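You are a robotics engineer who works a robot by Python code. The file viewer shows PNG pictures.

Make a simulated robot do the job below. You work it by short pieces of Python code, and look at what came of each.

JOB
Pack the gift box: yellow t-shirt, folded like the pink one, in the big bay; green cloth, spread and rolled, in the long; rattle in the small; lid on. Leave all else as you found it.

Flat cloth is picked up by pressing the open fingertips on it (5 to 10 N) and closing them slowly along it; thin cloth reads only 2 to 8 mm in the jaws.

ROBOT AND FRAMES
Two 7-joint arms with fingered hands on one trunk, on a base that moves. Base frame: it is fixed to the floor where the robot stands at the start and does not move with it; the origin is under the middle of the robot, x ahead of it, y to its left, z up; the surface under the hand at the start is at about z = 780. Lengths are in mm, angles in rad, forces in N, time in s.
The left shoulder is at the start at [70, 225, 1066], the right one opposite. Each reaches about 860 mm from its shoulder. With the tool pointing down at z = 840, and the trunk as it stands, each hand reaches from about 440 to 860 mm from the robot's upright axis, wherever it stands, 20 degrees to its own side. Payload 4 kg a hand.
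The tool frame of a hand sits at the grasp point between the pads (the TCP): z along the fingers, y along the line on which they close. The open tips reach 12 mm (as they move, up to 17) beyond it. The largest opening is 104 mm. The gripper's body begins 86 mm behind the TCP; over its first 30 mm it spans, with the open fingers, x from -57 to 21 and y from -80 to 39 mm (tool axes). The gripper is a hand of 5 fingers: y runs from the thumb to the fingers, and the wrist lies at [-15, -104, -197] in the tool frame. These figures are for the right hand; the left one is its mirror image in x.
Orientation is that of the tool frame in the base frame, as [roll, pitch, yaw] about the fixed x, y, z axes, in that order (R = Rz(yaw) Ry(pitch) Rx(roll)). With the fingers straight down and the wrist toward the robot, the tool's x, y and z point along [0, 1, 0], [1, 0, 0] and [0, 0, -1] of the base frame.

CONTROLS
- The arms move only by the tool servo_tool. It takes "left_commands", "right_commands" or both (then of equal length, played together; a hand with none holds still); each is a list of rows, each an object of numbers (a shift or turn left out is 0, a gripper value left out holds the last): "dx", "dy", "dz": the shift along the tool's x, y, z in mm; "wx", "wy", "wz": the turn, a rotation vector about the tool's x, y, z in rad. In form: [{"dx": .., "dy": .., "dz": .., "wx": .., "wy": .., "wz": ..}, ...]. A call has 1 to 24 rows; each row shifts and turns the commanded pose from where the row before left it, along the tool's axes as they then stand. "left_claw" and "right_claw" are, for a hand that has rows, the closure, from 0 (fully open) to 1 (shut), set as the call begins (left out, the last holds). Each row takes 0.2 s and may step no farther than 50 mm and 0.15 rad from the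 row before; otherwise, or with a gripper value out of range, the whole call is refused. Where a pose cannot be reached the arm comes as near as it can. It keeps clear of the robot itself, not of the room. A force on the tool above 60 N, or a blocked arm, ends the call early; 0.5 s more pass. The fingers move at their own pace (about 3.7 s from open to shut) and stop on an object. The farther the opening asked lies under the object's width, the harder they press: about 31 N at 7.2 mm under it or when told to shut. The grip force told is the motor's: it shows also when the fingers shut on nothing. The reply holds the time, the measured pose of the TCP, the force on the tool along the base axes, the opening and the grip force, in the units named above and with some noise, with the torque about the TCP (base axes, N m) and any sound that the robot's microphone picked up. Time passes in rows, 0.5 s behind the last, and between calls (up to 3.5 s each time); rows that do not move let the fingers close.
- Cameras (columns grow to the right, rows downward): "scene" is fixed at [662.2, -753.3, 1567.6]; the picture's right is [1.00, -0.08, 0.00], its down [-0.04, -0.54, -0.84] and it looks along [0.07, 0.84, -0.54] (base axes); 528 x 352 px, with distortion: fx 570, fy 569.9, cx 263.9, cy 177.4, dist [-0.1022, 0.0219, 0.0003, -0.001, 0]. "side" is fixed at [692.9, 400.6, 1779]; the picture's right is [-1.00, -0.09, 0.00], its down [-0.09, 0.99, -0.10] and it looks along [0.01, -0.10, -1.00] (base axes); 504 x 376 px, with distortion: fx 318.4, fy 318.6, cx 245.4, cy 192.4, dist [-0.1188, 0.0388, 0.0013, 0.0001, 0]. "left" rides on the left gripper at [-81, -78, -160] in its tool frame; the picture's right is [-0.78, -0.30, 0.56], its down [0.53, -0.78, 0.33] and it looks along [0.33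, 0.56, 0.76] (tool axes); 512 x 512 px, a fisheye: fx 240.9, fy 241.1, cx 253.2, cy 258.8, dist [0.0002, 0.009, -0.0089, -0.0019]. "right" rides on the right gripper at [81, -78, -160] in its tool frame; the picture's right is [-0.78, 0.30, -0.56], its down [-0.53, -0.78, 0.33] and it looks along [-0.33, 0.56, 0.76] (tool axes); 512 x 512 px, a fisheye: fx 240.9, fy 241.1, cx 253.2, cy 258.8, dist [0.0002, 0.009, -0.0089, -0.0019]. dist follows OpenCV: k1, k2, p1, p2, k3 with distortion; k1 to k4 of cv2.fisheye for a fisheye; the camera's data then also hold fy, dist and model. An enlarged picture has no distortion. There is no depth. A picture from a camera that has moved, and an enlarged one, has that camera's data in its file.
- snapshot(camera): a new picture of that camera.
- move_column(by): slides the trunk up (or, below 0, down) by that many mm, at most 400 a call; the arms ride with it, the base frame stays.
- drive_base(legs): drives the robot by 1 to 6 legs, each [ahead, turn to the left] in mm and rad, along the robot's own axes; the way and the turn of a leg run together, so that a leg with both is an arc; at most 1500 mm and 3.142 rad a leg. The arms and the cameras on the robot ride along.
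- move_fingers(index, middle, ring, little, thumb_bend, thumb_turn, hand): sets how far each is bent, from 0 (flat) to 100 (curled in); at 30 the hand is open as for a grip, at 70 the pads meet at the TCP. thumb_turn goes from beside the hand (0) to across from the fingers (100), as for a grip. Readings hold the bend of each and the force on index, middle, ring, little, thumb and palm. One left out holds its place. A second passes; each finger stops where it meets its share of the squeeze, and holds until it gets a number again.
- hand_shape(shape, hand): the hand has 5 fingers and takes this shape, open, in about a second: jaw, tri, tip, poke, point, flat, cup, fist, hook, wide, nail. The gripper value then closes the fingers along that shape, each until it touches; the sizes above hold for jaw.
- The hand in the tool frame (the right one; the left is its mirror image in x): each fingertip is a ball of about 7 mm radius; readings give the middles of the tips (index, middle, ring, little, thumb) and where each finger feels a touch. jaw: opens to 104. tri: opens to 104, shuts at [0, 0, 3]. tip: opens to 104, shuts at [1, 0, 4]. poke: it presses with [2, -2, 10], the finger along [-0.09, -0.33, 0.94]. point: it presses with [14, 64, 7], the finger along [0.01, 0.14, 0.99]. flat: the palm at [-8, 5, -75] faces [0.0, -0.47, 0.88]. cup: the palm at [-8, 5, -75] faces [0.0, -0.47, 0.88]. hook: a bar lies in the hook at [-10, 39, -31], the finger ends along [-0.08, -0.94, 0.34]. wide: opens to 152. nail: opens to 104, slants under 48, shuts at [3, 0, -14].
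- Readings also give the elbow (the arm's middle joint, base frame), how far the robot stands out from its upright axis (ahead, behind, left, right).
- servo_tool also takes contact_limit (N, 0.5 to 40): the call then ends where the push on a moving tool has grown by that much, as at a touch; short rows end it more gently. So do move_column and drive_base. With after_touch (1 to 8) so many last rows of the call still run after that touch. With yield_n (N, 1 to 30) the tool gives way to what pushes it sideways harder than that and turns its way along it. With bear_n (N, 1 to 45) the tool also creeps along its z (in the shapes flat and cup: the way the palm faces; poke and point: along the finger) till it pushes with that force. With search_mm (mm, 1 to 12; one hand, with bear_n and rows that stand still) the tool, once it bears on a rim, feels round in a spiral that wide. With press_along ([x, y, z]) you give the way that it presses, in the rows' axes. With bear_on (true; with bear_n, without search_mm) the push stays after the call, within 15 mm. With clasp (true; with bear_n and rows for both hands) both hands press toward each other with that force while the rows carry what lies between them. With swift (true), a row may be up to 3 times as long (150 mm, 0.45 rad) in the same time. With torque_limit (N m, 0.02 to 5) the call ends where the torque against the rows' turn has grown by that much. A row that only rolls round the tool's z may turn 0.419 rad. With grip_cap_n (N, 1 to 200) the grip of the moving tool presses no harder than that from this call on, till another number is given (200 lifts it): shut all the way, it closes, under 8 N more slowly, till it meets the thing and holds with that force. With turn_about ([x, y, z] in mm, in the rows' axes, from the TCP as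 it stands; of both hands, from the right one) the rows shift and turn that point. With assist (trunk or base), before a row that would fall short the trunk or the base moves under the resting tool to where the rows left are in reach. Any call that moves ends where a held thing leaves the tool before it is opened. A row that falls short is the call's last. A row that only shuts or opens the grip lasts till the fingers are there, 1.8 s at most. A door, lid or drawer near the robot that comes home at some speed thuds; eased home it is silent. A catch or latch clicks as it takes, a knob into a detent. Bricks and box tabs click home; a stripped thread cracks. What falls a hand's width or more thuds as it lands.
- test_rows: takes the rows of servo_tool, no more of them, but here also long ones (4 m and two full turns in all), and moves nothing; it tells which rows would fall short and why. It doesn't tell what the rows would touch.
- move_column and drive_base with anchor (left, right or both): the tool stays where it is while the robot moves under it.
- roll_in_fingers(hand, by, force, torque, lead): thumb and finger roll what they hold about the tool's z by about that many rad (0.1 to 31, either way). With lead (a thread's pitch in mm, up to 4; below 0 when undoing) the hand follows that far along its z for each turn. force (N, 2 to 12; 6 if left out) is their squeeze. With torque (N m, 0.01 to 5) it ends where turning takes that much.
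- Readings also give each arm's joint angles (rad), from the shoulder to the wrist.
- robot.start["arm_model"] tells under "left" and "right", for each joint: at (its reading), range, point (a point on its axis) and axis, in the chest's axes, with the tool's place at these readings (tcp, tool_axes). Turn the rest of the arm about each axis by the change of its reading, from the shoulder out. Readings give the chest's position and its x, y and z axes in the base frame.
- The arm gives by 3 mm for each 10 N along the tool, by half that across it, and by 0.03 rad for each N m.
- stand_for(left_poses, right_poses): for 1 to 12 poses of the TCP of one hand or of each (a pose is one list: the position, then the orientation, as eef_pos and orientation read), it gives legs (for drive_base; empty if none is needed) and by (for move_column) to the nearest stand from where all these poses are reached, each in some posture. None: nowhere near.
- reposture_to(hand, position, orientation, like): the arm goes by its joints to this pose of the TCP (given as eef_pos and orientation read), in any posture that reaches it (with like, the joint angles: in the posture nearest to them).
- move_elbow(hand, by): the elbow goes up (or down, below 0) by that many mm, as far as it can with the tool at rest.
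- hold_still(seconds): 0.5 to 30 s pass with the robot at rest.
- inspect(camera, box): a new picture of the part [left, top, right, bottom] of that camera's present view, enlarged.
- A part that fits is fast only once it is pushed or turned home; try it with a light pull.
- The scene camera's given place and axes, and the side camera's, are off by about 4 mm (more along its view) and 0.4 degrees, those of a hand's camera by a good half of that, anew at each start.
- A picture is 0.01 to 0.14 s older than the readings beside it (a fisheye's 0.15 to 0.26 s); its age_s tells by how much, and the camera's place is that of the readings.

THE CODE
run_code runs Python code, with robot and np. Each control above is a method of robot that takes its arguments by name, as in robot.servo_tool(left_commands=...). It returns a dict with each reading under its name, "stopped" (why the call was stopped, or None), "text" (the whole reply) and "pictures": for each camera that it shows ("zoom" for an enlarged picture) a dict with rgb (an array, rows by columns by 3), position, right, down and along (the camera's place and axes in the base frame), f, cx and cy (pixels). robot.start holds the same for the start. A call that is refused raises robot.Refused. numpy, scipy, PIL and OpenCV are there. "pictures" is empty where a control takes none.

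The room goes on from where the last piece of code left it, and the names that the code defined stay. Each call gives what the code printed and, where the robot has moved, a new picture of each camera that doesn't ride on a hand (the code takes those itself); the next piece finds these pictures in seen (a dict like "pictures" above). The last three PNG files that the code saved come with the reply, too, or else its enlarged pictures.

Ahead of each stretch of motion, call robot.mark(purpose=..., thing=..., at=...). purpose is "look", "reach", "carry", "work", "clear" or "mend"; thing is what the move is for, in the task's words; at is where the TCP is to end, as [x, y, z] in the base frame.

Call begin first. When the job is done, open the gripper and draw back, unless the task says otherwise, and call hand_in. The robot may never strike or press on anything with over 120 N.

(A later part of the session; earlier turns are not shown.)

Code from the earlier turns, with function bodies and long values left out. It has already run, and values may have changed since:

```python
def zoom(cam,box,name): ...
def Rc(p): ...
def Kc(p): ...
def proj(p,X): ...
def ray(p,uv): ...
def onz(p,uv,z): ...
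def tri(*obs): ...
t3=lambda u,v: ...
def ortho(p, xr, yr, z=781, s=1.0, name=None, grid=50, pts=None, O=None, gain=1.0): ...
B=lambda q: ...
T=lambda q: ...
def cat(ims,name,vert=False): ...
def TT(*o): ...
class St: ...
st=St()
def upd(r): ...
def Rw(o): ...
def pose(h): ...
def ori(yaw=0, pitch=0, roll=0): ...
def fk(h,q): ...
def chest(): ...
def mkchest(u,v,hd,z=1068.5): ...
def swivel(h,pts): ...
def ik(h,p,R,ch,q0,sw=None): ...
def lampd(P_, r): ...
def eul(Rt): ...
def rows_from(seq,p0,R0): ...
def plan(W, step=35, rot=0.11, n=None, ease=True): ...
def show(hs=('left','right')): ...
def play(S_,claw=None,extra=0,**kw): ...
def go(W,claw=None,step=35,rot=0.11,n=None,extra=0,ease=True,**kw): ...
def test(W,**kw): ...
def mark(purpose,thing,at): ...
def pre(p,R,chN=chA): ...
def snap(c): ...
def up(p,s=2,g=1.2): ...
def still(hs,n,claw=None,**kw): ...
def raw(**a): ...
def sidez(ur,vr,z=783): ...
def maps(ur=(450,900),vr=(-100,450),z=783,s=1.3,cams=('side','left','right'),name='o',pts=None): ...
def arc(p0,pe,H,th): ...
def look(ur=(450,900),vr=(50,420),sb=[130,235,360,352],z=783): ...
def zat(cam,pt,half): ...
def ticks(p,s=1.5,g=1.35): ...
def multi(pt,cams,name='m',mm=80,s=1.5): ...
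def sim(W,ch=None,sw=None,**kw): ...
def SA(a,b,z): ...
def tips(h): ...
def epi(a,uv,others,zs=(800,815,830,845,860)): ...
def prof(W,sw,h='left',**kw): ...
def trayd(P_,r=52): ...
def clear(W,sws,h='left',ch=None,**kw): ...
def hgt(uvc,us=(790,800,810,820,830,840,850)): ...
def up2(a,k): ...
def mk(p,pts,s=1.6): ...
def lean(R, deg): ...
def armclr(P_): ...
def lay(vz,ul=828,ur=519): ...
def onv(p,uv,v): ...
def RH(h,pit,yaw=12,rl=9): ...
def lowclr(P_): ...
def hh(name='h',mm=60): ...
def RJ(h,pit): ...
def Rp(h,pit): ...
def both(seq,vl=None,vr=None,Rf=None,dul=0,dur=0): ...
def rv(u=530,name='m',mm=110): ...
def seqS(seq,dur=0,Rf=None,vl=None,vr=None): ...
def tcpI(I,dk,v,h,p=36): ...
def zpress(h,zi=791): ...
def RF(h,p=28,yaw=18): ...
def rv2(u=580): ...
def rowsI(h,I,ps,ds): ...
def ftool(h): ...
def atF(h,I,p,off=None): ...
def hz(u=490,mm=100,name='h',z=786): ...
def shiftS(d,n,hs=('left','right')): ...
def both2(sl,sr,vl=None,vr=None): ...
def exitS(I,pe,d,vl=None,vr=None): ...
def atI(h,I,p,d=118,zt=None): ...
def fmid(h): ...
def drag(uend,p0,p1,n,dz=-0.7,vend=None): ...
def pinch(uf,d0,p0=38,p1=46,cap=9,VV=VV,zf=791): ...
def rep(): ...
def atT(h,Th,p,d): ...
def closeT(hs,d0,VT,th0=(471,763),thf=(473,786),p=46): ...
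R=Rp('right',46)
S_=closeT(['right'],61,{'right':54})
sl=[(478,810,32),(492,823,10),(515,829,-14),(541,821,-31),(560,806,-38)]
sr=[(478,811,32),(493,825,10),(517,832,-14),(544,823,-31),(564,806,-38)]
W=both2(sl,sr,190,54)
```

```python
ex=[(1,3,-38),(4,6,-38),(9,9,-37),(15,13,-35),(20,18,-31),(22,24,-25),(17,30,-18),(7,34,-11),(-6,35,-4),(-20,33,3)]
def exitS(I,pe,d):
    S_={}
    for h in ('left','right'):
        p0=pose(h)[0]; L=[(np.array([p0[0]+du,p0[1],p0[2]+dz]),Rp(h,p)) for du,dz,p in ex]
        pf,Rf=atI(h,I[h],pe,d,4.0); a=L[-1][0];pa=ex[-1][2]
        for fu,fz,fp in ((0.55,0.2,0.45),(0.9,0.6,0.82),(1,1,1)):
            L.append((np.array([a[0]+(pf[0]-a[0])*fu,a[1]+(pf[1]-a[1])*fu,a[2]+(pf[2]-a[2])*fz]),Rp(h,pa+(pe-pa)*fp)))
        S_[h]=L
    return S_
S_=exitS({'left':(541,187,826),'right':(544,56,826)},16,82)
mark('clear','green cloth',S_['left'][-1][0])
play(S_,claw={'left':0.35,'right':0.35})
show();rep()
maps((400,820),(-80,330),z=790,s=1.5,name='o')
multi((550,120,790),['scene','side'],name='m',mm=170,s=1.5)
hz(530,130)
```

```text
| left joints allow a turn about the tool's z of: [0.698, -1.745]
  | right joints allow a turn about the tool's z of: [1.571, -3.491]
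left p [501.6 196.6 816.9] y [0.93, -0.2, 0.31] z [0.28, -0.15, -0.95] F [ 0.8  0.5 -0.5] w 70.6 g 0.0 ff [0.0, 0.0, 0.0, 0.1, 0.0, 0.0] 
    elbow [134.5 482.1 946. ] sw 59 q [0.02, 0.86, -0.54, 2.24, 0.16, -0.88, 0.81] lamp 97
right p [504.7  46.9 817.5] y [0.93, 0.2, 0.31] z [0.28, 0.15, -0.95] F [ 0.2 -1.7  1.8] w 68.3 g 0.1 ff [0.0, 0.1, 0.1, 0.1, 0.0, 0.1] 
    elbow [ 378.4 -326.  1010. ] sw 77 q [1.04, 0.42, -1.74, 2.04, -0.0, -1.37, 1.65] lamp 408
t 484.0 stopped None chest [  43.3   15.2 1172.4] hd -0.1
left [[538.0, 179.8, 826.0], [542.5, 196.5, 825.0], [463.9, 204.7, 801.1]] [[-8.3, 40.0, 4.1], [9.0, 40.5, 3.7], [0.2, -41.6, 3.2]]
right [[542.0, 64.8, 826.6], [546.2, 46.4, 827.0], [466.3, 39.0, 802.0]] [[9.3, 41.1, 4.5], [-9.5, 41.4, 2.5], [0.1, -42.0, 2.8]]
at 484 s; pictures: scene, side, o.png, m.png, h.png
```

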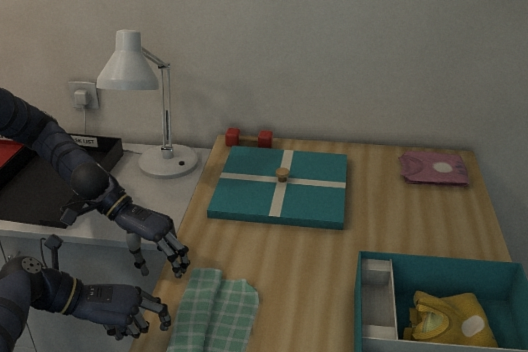

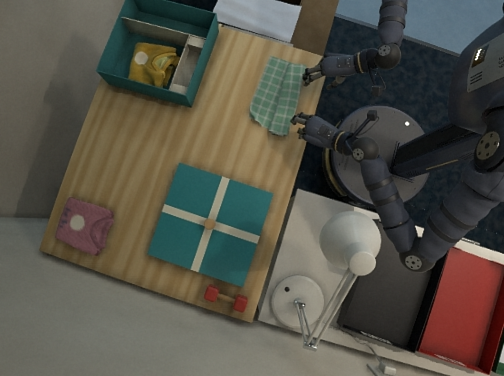

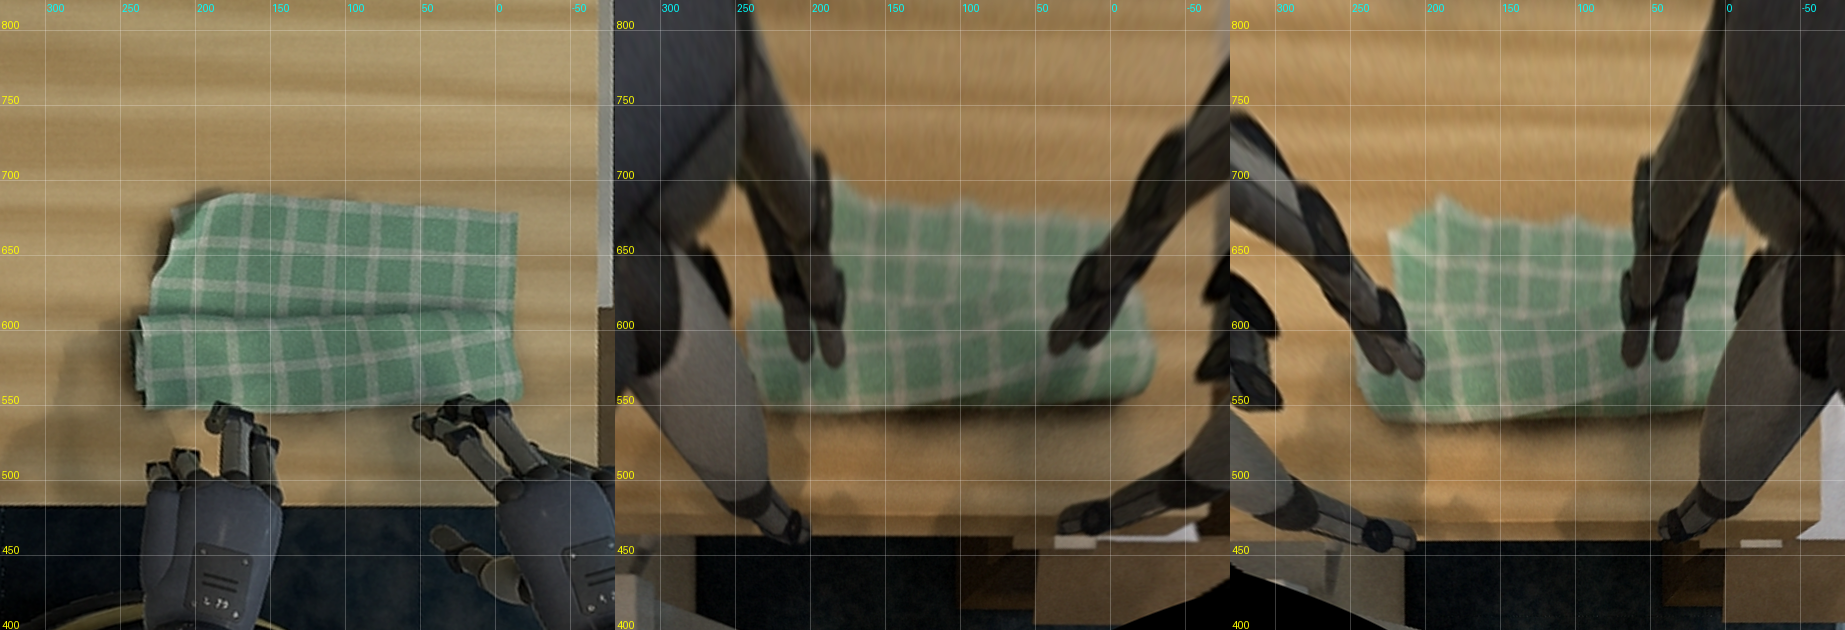

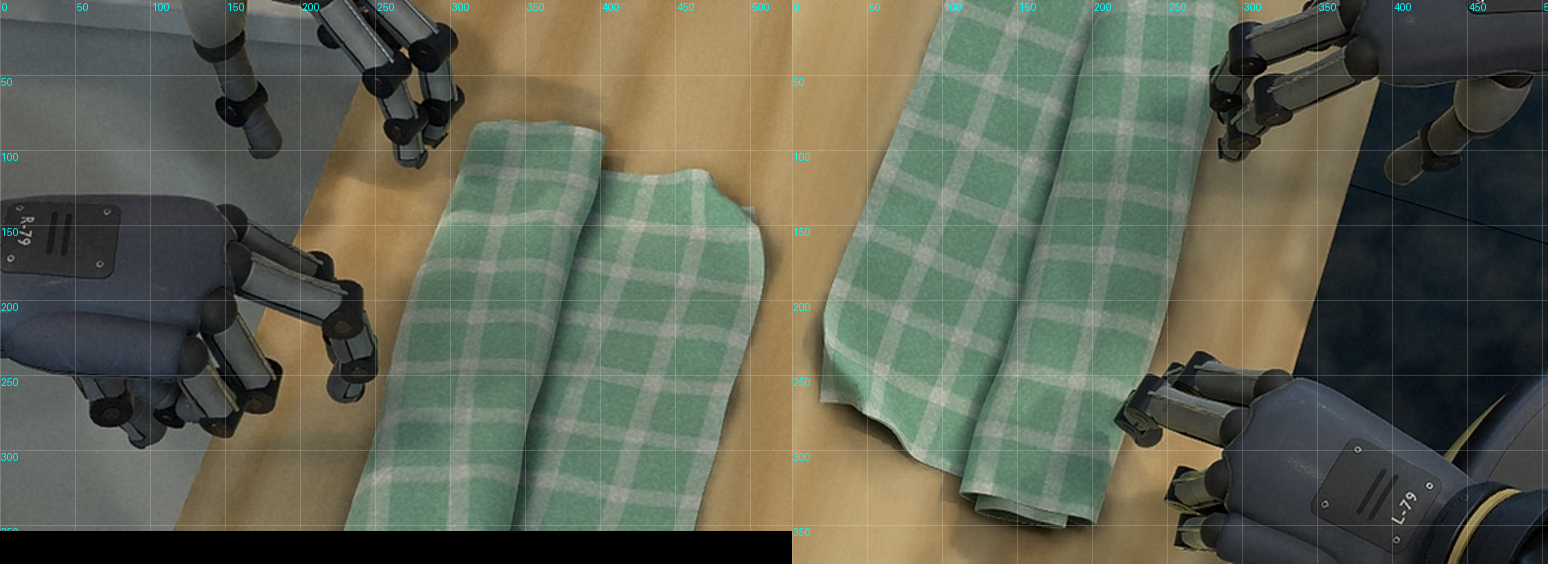

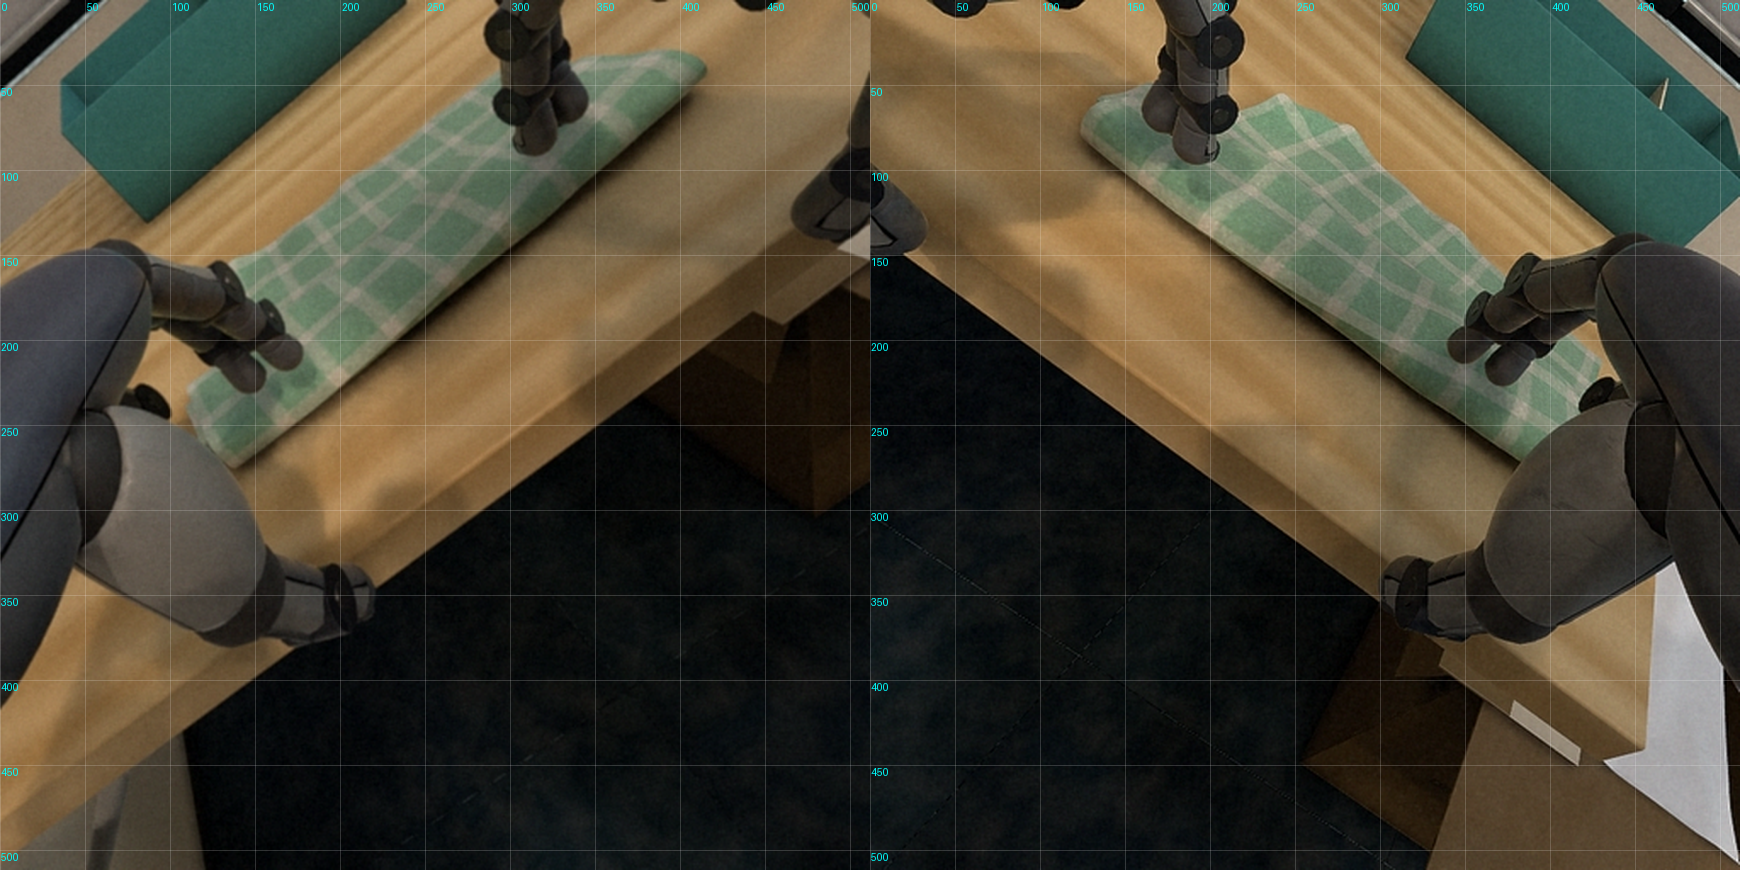

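```python
I1={'left':(575,187),'right':(577,55)}
W={h:[atI(h,(u-6,v,820),3,82),atI(h,(u,v,800),-4,82)] for h,(u,v) in I1.items()}
clear(W,[55,60,65,70])
S_=plan(W,step=18)
for z in (794.5,791.5,789.3):
    for h,(u,v) in I1.items(): S_[h].append(atI(h,(u,v,z),-4,82))
mark('reach','green cloth',S_['left'][-1][0])
play(S_,extra=1)
show();rep()
hz(560,110)
```

```text
sw,lamp,low,-err [(55, 61.0, 101.0, -0.0), (60, 47.0, 117.0, -0.0), (65, 32.0, 134.0, -0.0), (70, 16.0, 152.0, -0.0)] q [0.58, 0.92, -0.91, 2.01, 0.7, -1.05, 0.81]
  | left joints allow a turn about the tool's z of: [3.491, -1.222]
  | right joints allow a turn about the tool's z of: [2.094, -0.873]
left p [534.7 195.5 797.7] y [0.98, -0.21, -0.03] z [-0.06, -0.15, -0.99] F [1.5 0.7 4.9] w 70.2 g 0.0 ff [0.0, 0.1, 0.0, 0.0, 0.0, 0.1] 
    elbow [216.6 465.7 952. ] sw 58 q [0.38, 0.79, -0.66, 1.99, 0.64, -1.14, 0.65] lamp 59
right p [538.1  45.7 797.7] y [0.98, 0.21, -0.02] z [-0.06, 0.16, -0.99] F [-0.9 -0.3  6.9] w 68.2 g 0.2 ff [0.0, 0.0, 0.0, 0.1, 0.1, 0.0] 
    elbow [ 392.1 -323.1 1035. ] sw 80 q [1.12, 0.41, -1.62, 1.81, 0.53, -1.14, 1.45] lamp 414
t 485.8 stopped None chest [  42.    14.7 1173. ] hd -0.1
left [[571.9, 178.5, 793.8], [575.9, 195.2, 791.4], [493.9, 203.8, 795.7]] [[-8.3, 40.0, 4.1], [9.0, 40.5, 3.7], [0.2, -41.6, 3.2]]
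right [[576.2, 63.9, 793.8], [578.7, 47.2, 791.7], [496.9, 37.6, 796.0]] [[9.3, 41.1, 4.5], [-7.7, 40.1, 3.8], [0.1, -42.0, 2.8]]
at 486 s; pictures: scene, side, h.png
```

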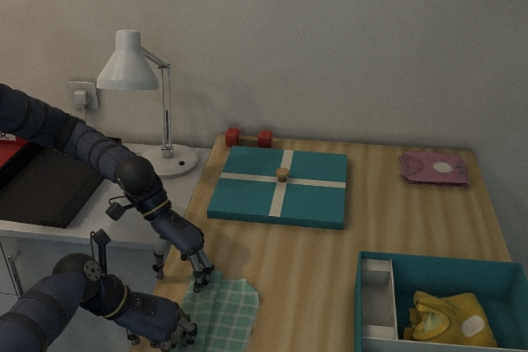

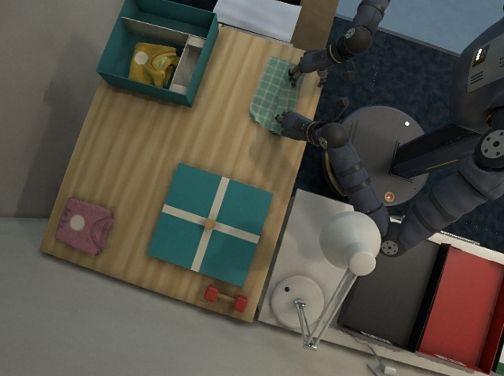

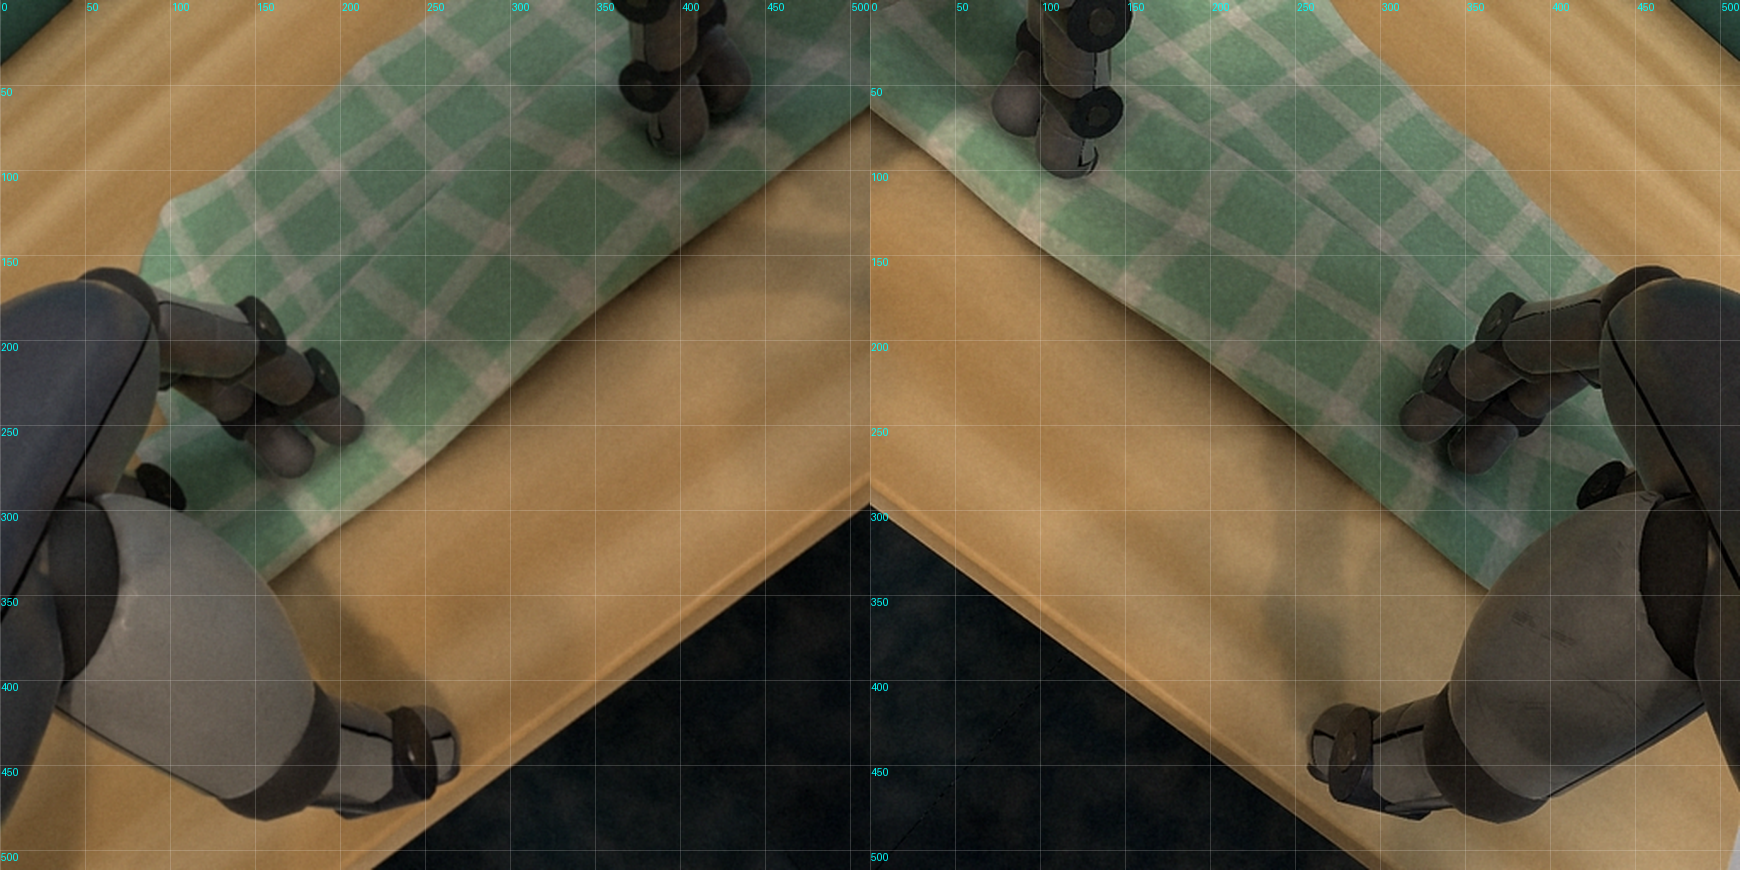

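```python
S_={}
fr=[.05,.14,.25,.36,.47,.58,.69,.79,.88,.95,1.0];pp=[-4,-4,-2.5,2,9,16.5,24,31,37,41.5,44]
for h in ('left','right'):
    I=fmid(h);off=ftool(h)[:2].mean(0)
    S_[h]=[atF(h,(I[0]+(486-I[0])*f,I[1],I[2]-0.6),p,off) for f,p in zip(fr,pp)]
    print([ (p_+R_@ftool(h)[4]).round(0)[[0,2]].tolist() for p_,R_ in S_[h][:6]])
mark('work','green cloth',S_['left'][-1][0])
play(S_)
show();rep()
maps((400,820),(-80,330),z=790,s=1.5,name='o',cams=('side',))
hz(480,110)
```

```text
[[489.0, 796.0], [482.0, 796.0], [472.0, 794.0], [462.0, 787.0], [454.0, 778.0], [447.0, 767.0]]
[[492.0, 796.0], [484.0, 796.0], [474.0, 794.0], [464.0, 788.0], [455.0, 778.0], [447.0, 768.0]]
  | left joints allow a turn about the tool's z of: [1.222, -0.524]
  | right joints allow a turn about the tool's z of: [2.094, -2.443]
left p [455.6 194.8 765.2] y [0.69, -0.2, 0.7] z [0.68, -0.16, -0.72] F [ 1.8 -0.2  2.6] w 69.8 g 0.0 ff [0.0, 0.1, 0.0, 0.1, 0.0, 0.0] 
    elbow [-39.2 341.2 895. ] sw 28 q [-0.57, 0.32, -0.14, 2.05, -0.79, -0.02, 0.96] lamp 248
right p [454.7  45.3 764.9] y [0.69, 0.21, 0.7] z [0.68, 0.16, -0.72] F [ 2.2 -2.2  2.9] w 67.0 g 0.1 ff [0.0, 0.1, 0.0, 0.0, 0.0, 0.0] 
    elbow [ 333.2 -300.8  941. ] sw 71 q [0.8, 0.33, -2.04, 1.87, -0.81, -1.58, 1.86] lamp 467
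t 488.6 stopped None chest [  43.1   14.8 1172.8] hd -0.1
left [[484.6, 178.0, 790.9], [487.7, 194.8, 791.6], [429.2, 203.0, 733.9]] [[-8.0, 41.3, 4.0], [9.0, 40.5, 2.8], [0.2, -41.6, 3.2]]
right [[483.6, 63.5, 790.1], [487.6, 46.0, 790.4], [427.8, 37.3, 733.6]] [[9.3, 41.1, 4.5], [-8.6, 40.5, 4.2], [0.1, -42.0, 2.8]]
at 489 s; pictures: scene, side, o.png, h.png
```

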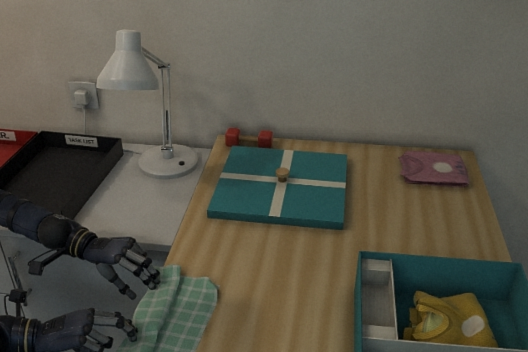

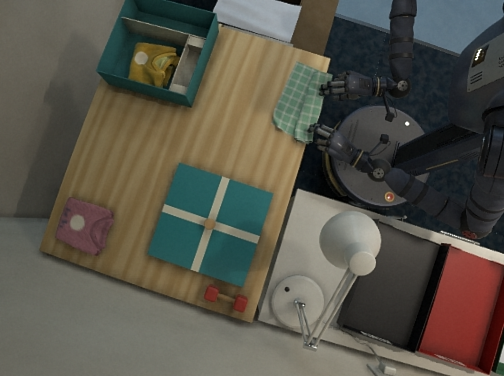

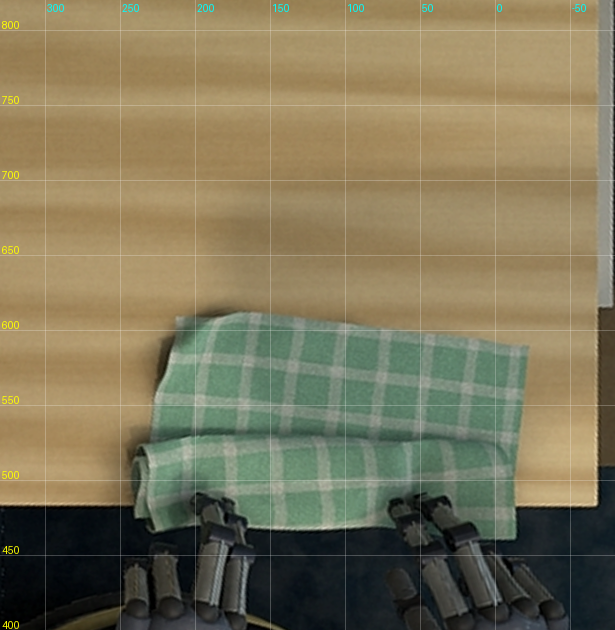

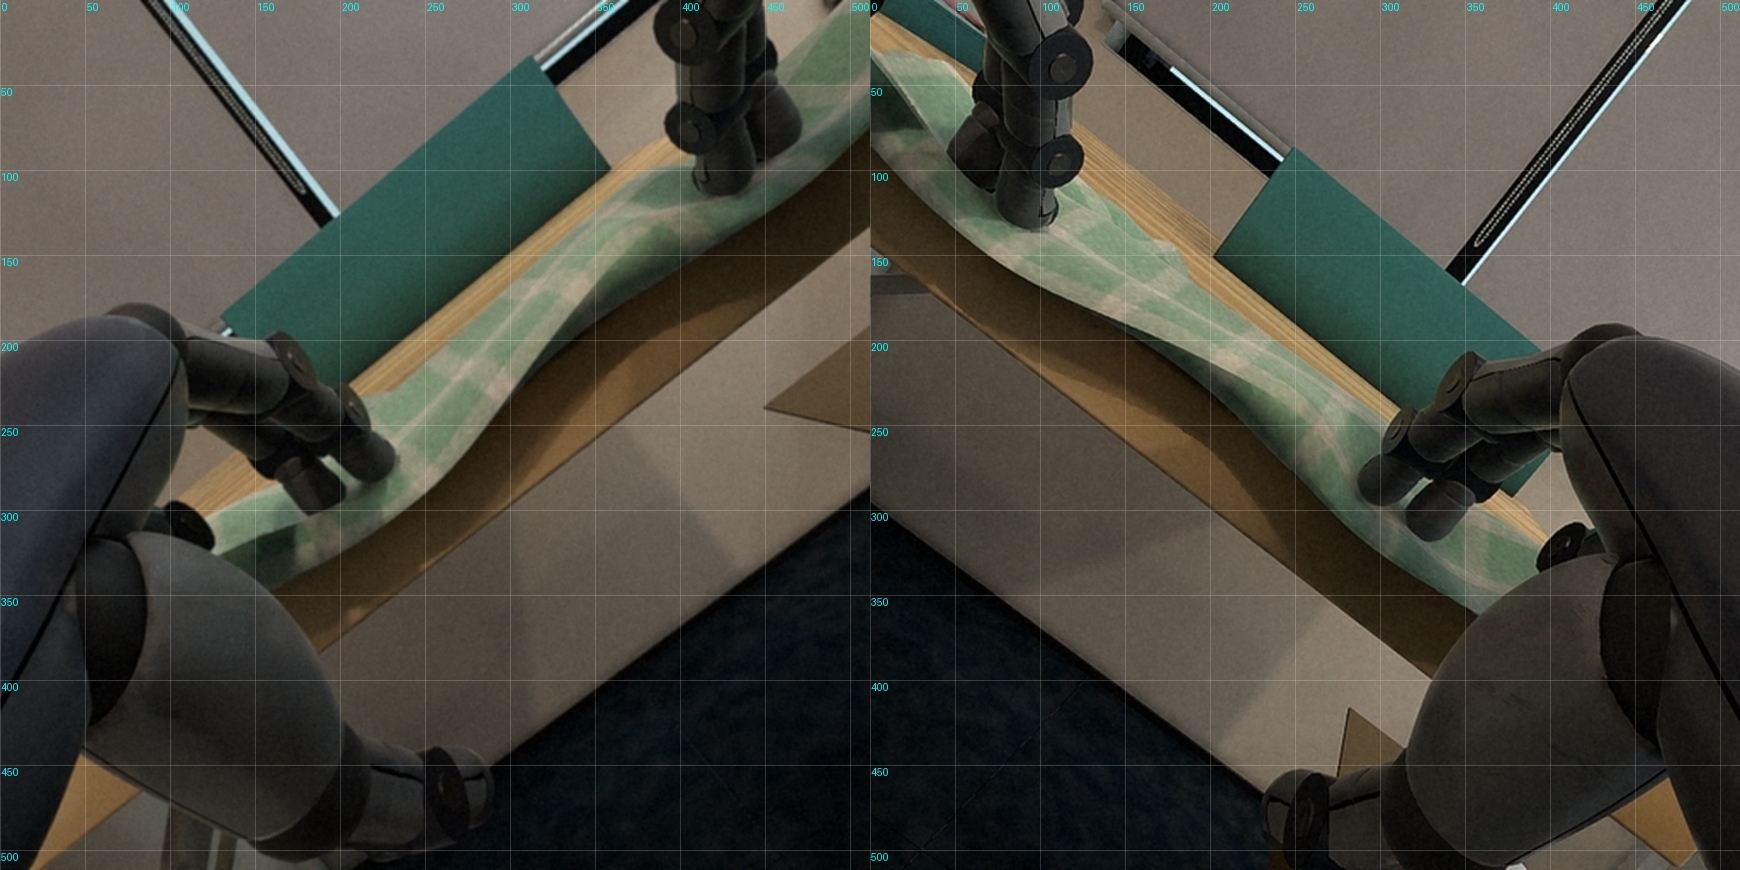

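```python
VT={'left':190,'right':53}
S_={h:[atT(h,(u,VT[h]+(10 if h=='left' else -10),z),p,82) for u,z,p in ((431,743,45),(439,752,46))] for h in VT}
mark('reach','green cloth',(474,190,792))
play(S_)
S_={h:[atT(h,(u,VT[h]+(dv if h=='left' else -dv),z),46,d) for u,z,d,dv in ((452,757,76.4,8),(463,760,70.8,6),(469,762,65.2,4),(471,764,59.6,2))] for h in VT}
S2=closeT(['left','right'],59.6,VT,th0=(471,764),thf=(473,787))
for h in VT:S_[h]+=S2[h]
play(S_,claw={'left':1.0,'right':1.0},extra=2,grip_cap_n=9)
show();rep()
maps((400,820),(-80,330),z=790,s=1.5,name='o',cams=('side',))
hz(480,100)
```

```text
| left joints allow a turn about the tool's z of: [1.222, -0.524]
  | right joints allow a turn about the tool's z of: [1.92, -2.967]
  | left joints allow a turn about the tool's z of: [1.222, -0.524]
  | right joints allow a turn about the tool's z of: [1.745, -2.443]
left p [473.5 188.2 794.8] y [0.65, -0.2, 0.73] z [0.71, -0.16, -0.68] F [ 1.3 -3.8  3.8] w 0.0 g 9.2 ff [0.1, 0.0, 0.0, 0.0, 0.0, 0.0] 
    elbow [-24.6 349.4 890. ] sw 28 q [-0.52, 0.35, -0.18, 2.09, -0.77, -0.08, 0.94] lamp 233
right p [474.1  53.7 794.3] y [0.65, 0.2, 0.73] z [0.71, 0.15, -0.68] F [ 3.4 -1.3  6.3] w 0.0 g 9.3 ff [0.0, 0.1, 0.0, 0.0, 0.1, 0.1] 
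    elbow [ 342.8 -297.7  949. ] sw 71 q [0.83, 0.32, -1.99, 1.89, -0.8, -1.59, 1.8] lamp 447
t 493.1 stopped None chest [  42.9   14.8 1172.5] hd -0.1
left [[474.8, 179.1, 793.4], [481.3, 195.5, 793.2], [468.4, 188.9, 784.5]] [[-8.5, 1.7, 3.4], [9.0, 2.4, 5.5], [-1.0, -11.0, 3.3]]
right [[475.6, 65.5, 792.4], [481.6, 49.7, 793.0], [468.6, 52.8, 781.6]] [[11.1, 2.0, 4.2], [-5.7, 3.1, 5.6], [1.0, -13.0, 4.6]]
at 493 s; pictures: scene, side, o.png, h.png
```

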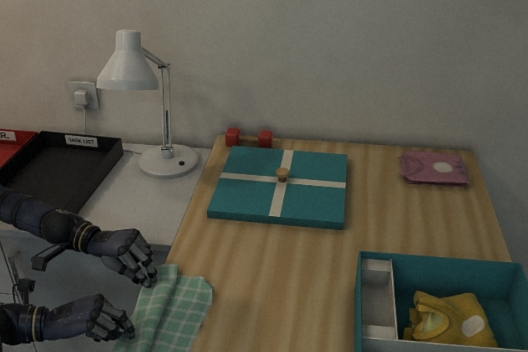

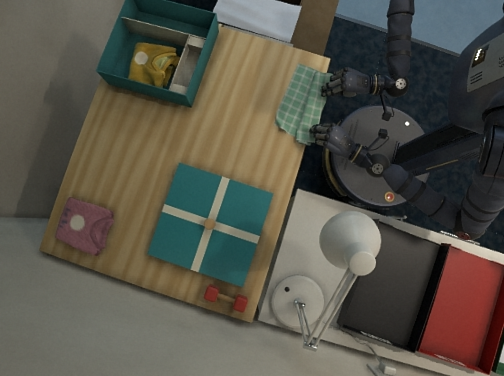

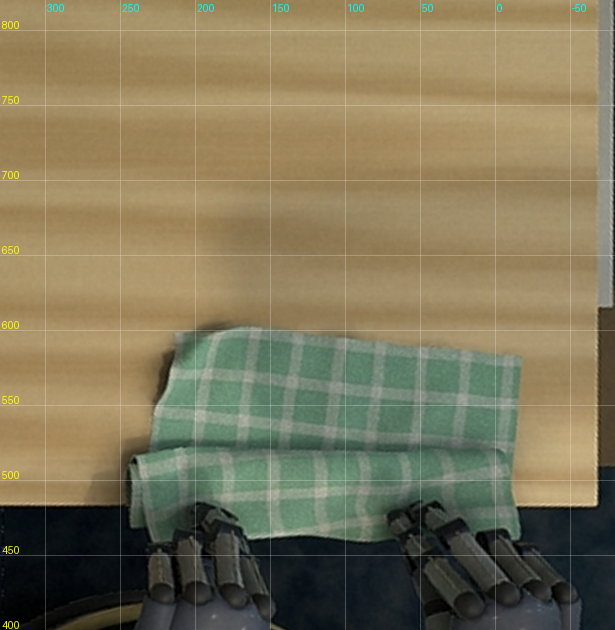

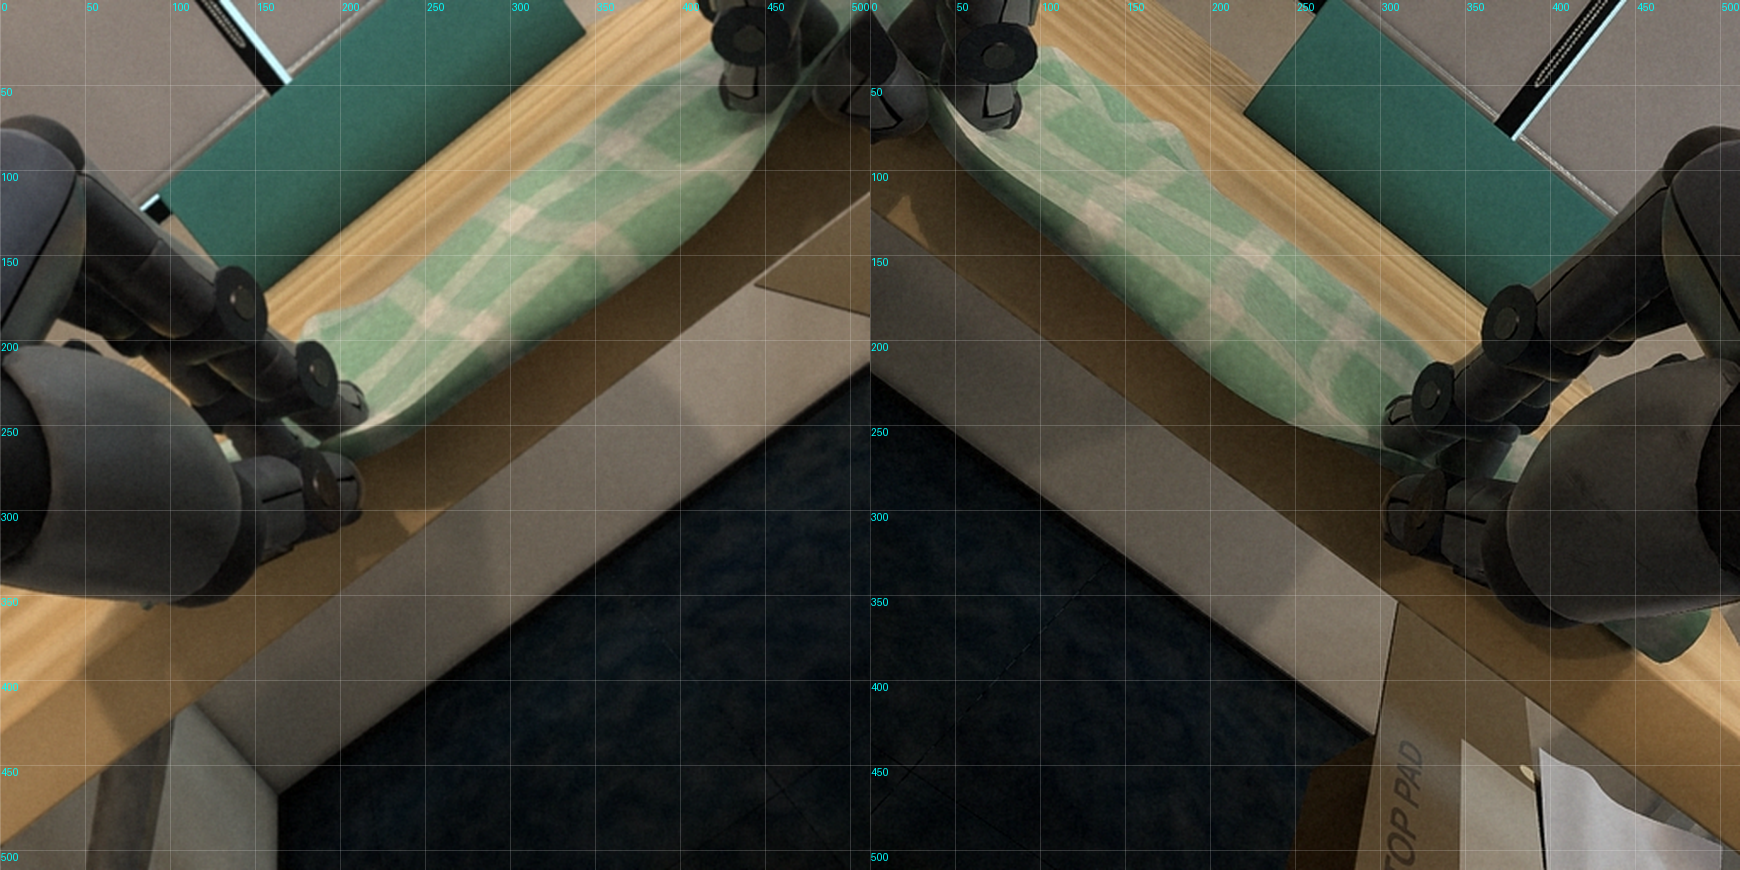

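```python
sl=[(478,814,32),(495,831,10),(525,840,-13),(560,830,-29),(587,808,-36)]
sr=[(478,814,32),(495,831,10),(524,840,-13),(558,830,-29),(584,808,-36)]
W=both2(sl,sr,188,54)
clear(W,[40,45,50,55,60],rot=0.13)
print(test(W)['text'].split('\n')[0])
```

```text
sw,lamp,low,-err [(40, 70.0, 59.0, -0.0), (45, 55.0, 71.0, -0.0), (50, 40.0, 75.0, -0.0), (55, 23.0, 78.0, -0.0), (60, 7.0, 81.0, -0.0)] q [0.91, 0.57, -0.92, 1.34, 1.18, -1.5, 0.48]
16 rows: every row is in reach
left fingertips at the last pose, as now bent (base frame): [[610.0, 55.0, 804.0], [615.0, 71.0, 798.0], [652.0, 92.0, 854.0], [658.0, 103.0, 855.0], [603.0, 67.0, 809.0]]
right fingertips at the last pose, as now bent (base frame): [[583.0, -57.0, 805.0], [581.0, -72.0, 799.0], [607.0, -109.0, 854.0], [607.0, -121.0, 856.0], [569.0, -66.0, 810.0]]
every row is in reach
at 493 s; pictures: scene, side
```

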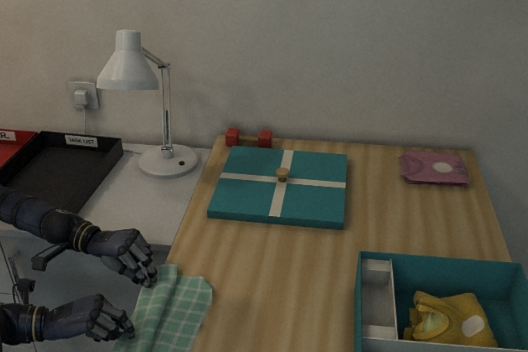

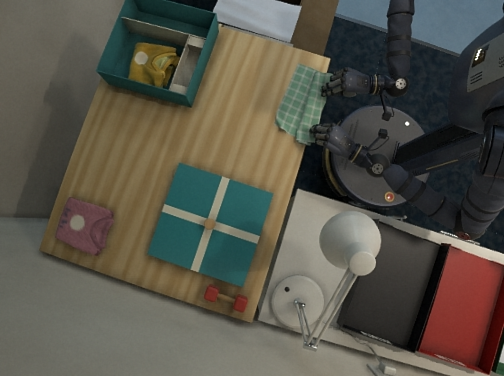

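```python
mark('work','green cloth',(587,188,808))
go(W,rot=0.13)
show();rep()
maps((400,820),(-80,330),z=795,s=1.5,name='o')
multi((550,120,790),['scene','side'],name='m',mm=170,s=1.5)
```

```text
| left joints allow a turn about the tool's z of: [1.222, -1.92]
  | right joints allow a turn about the tool's z of: [1.047, -1.222]
left p [586.4 189.8 806.1] y [0.81, -0.21, -0.55] z [-0.59, -0.16, -0.8] F [-0.8 -1.9  0.6] w 0.0 g 8.8 ff [0.0, 0.1, 0.1, 0.0, 0.0, 0.1] 
    elbow [338.5 387.1 976. ] sw 50 q [0.81, 0.5, -0.74, 1.33, 1.05, -1.6, 0.43] lamp 42
right p [584.   54.7 807.4] y [0.81, 0.21, -0.55] z [-0.58, 0.16, -0.8] F [-2.5  5.2 -0.1] w 0.0 g 9.1 ff [0.1, 0.1, 0.0, 0.0, 0.0, 0.0] 
    elbow [ 415.4 -249.7 1043. ] sw 72 q [1.16, 0.18, -1.37, 1.13, 1.3, -1.3, 0.83] lamp 453
t 496.3 stopped None chest [  43.9   14.9 1171.9] hd -0.1
left [[585.1, 180.7, 804.6], [585.5, 197.4, 798.7], [575.5, 190.6, 809.8]] [[-8.5, 1.7, 3.4], [9.1, 1.8, 5.2], [-1.0, -11.0, 3.3]]
right [[582.4, 64.4, 805.0], [583.6, 49.5, 799.7], [570.7, 53.7, 811.2]] [[8.9, 2.1, 4.4], [-6.9, 2.9, 5.5], [1.0, -13.0, 4.6]]
at 497 s; pictures: scene, side, o.png, m.png
```

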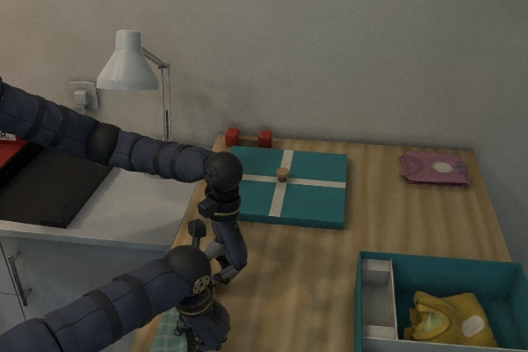

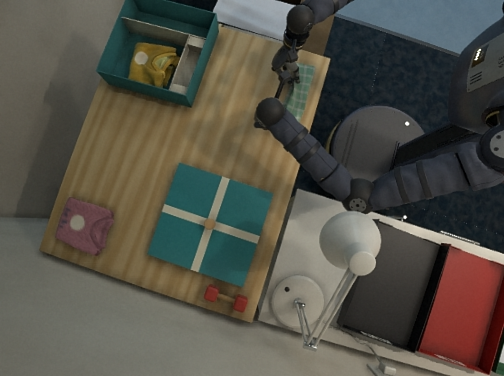

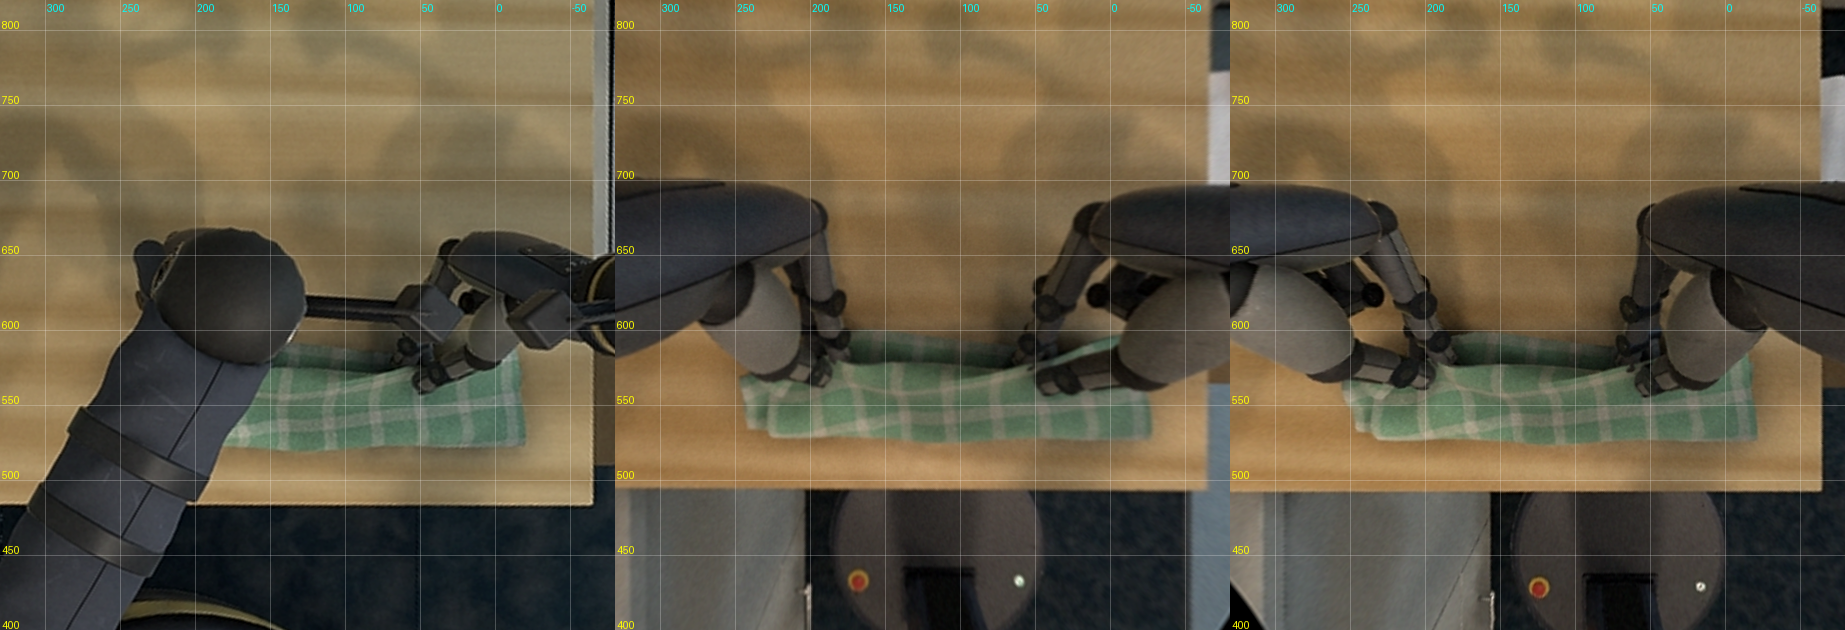

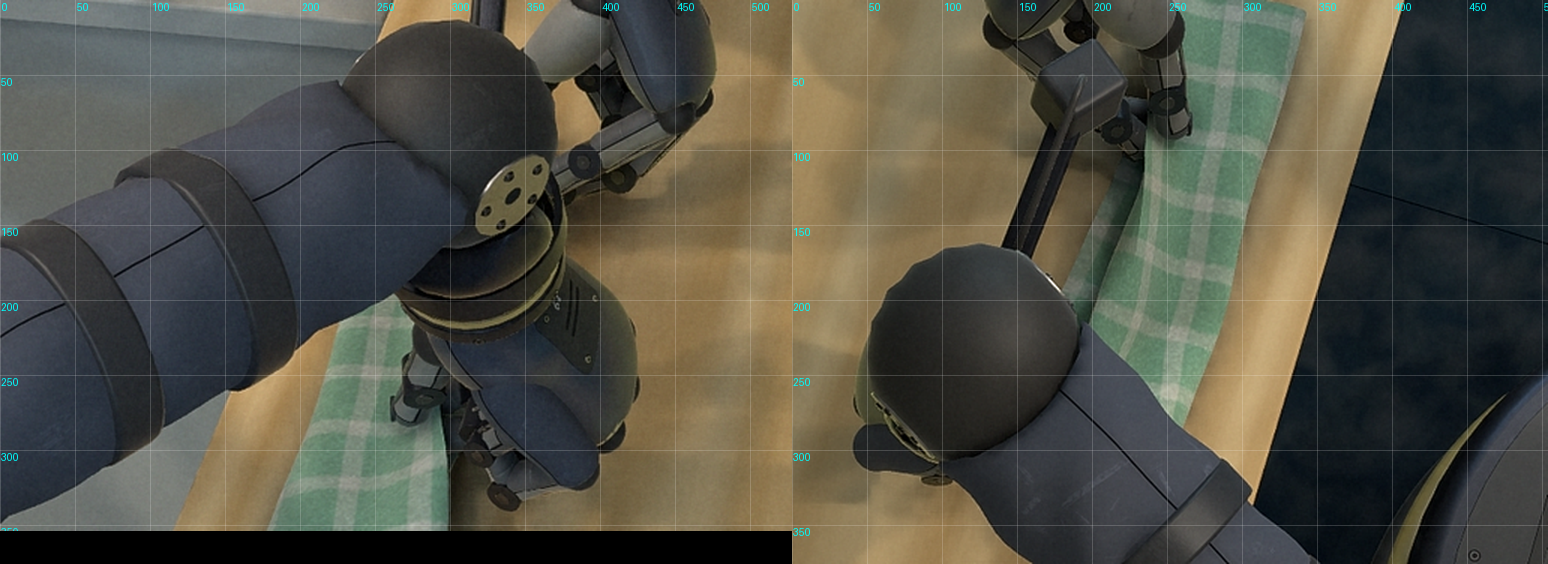

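```python
S_={}
for h in ('left','right'):
    p0=pose(h)[0]; S_[h]=[(np.array([p0[0]+du,p0[1],p0[2]+dz]),Rp(h,p+2 if p<-30 else p)) for du,dz,p in ex[:7]]
def planfrom(start,W,**kw):
    global pose
    old=pose
    try:
        pose=lambda h:start[h]
        return plan(W,**kw)
    finally: pose=old
W={'left':[((570,205,865),Rp('left',-2)),((490,240,890),Rp('left',22)),((410,260,890),Rp('left',40))],
   'right':[((596,60,858),RH('right',-8,8,6)),((600,80,878),RH('right',-2,4,3)),((605,108,880),ori(0,0,0))]}
S2=planfrom({h:S_[h][-1] for h in S_},W,step=30,rot=0.12)
for h in S_:S_[h]+=S2[h]
print(len(S_['left']),[ (round(np.linalg.norm(a[0]+a[1]@[-81,-78,-160]-b[0]-b[1]@[81,-78,-160]))) for a,b in zip(S_['left'],S_['right'])])
for sw in (40,50,60):
    q=np.array(st.r['left_joint angles']);o=[]
    for p,R in S_['left']:
        q,e,pts,s=ik('left',p,R,chest(),q,sw);o.append((round(lampd(pts[[1,3,5]],55)),round(trayd(pts[[1,3,5]]))))
    print(sw,o)
print(robot.test_rows(left_commands=rows_from(S_['left'],*pose('left')),right_commands=rows_from(S_['right'],*pose('right')))['text'].split('\n')[0])
```

```text
17 [61, 61, 61, 61, 61, 61, 61, 60, 64, 75, 101, 135, 172, 209, 246, 280, 309]
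40 [(69, 147), (68, 151), (67, 153), (65, 153), (65, 147), (66, 140), (68, 120), (66, 108), (63, 95), (62, 84), (62, 76), (65, 68), (73, 63), (83, 62), (95, 68), (113, 87), (132, 116)]
50 [(40, 162), (39, 164), (37, 166), (36, 169), (35, 167), (35, 162), (39, 145), (37, 136), (36, 125), (36, 115), (40, 107), (49, 100), (64, 94), (81, 92), (95, 94), (113, 100), (132, 114)]
60 [(11, 176), (9, 178), (8, 181), (6, 184), (4, 186), (2, 189), (6, 176), (6, 168), (6, 159), (8, 150), (15, 143), (29, 137), (50, 131), (75, 126), (95, 125), (113, 127), (132, 131)]
every row is in reach
at 497 s; pictures: scene, side
```

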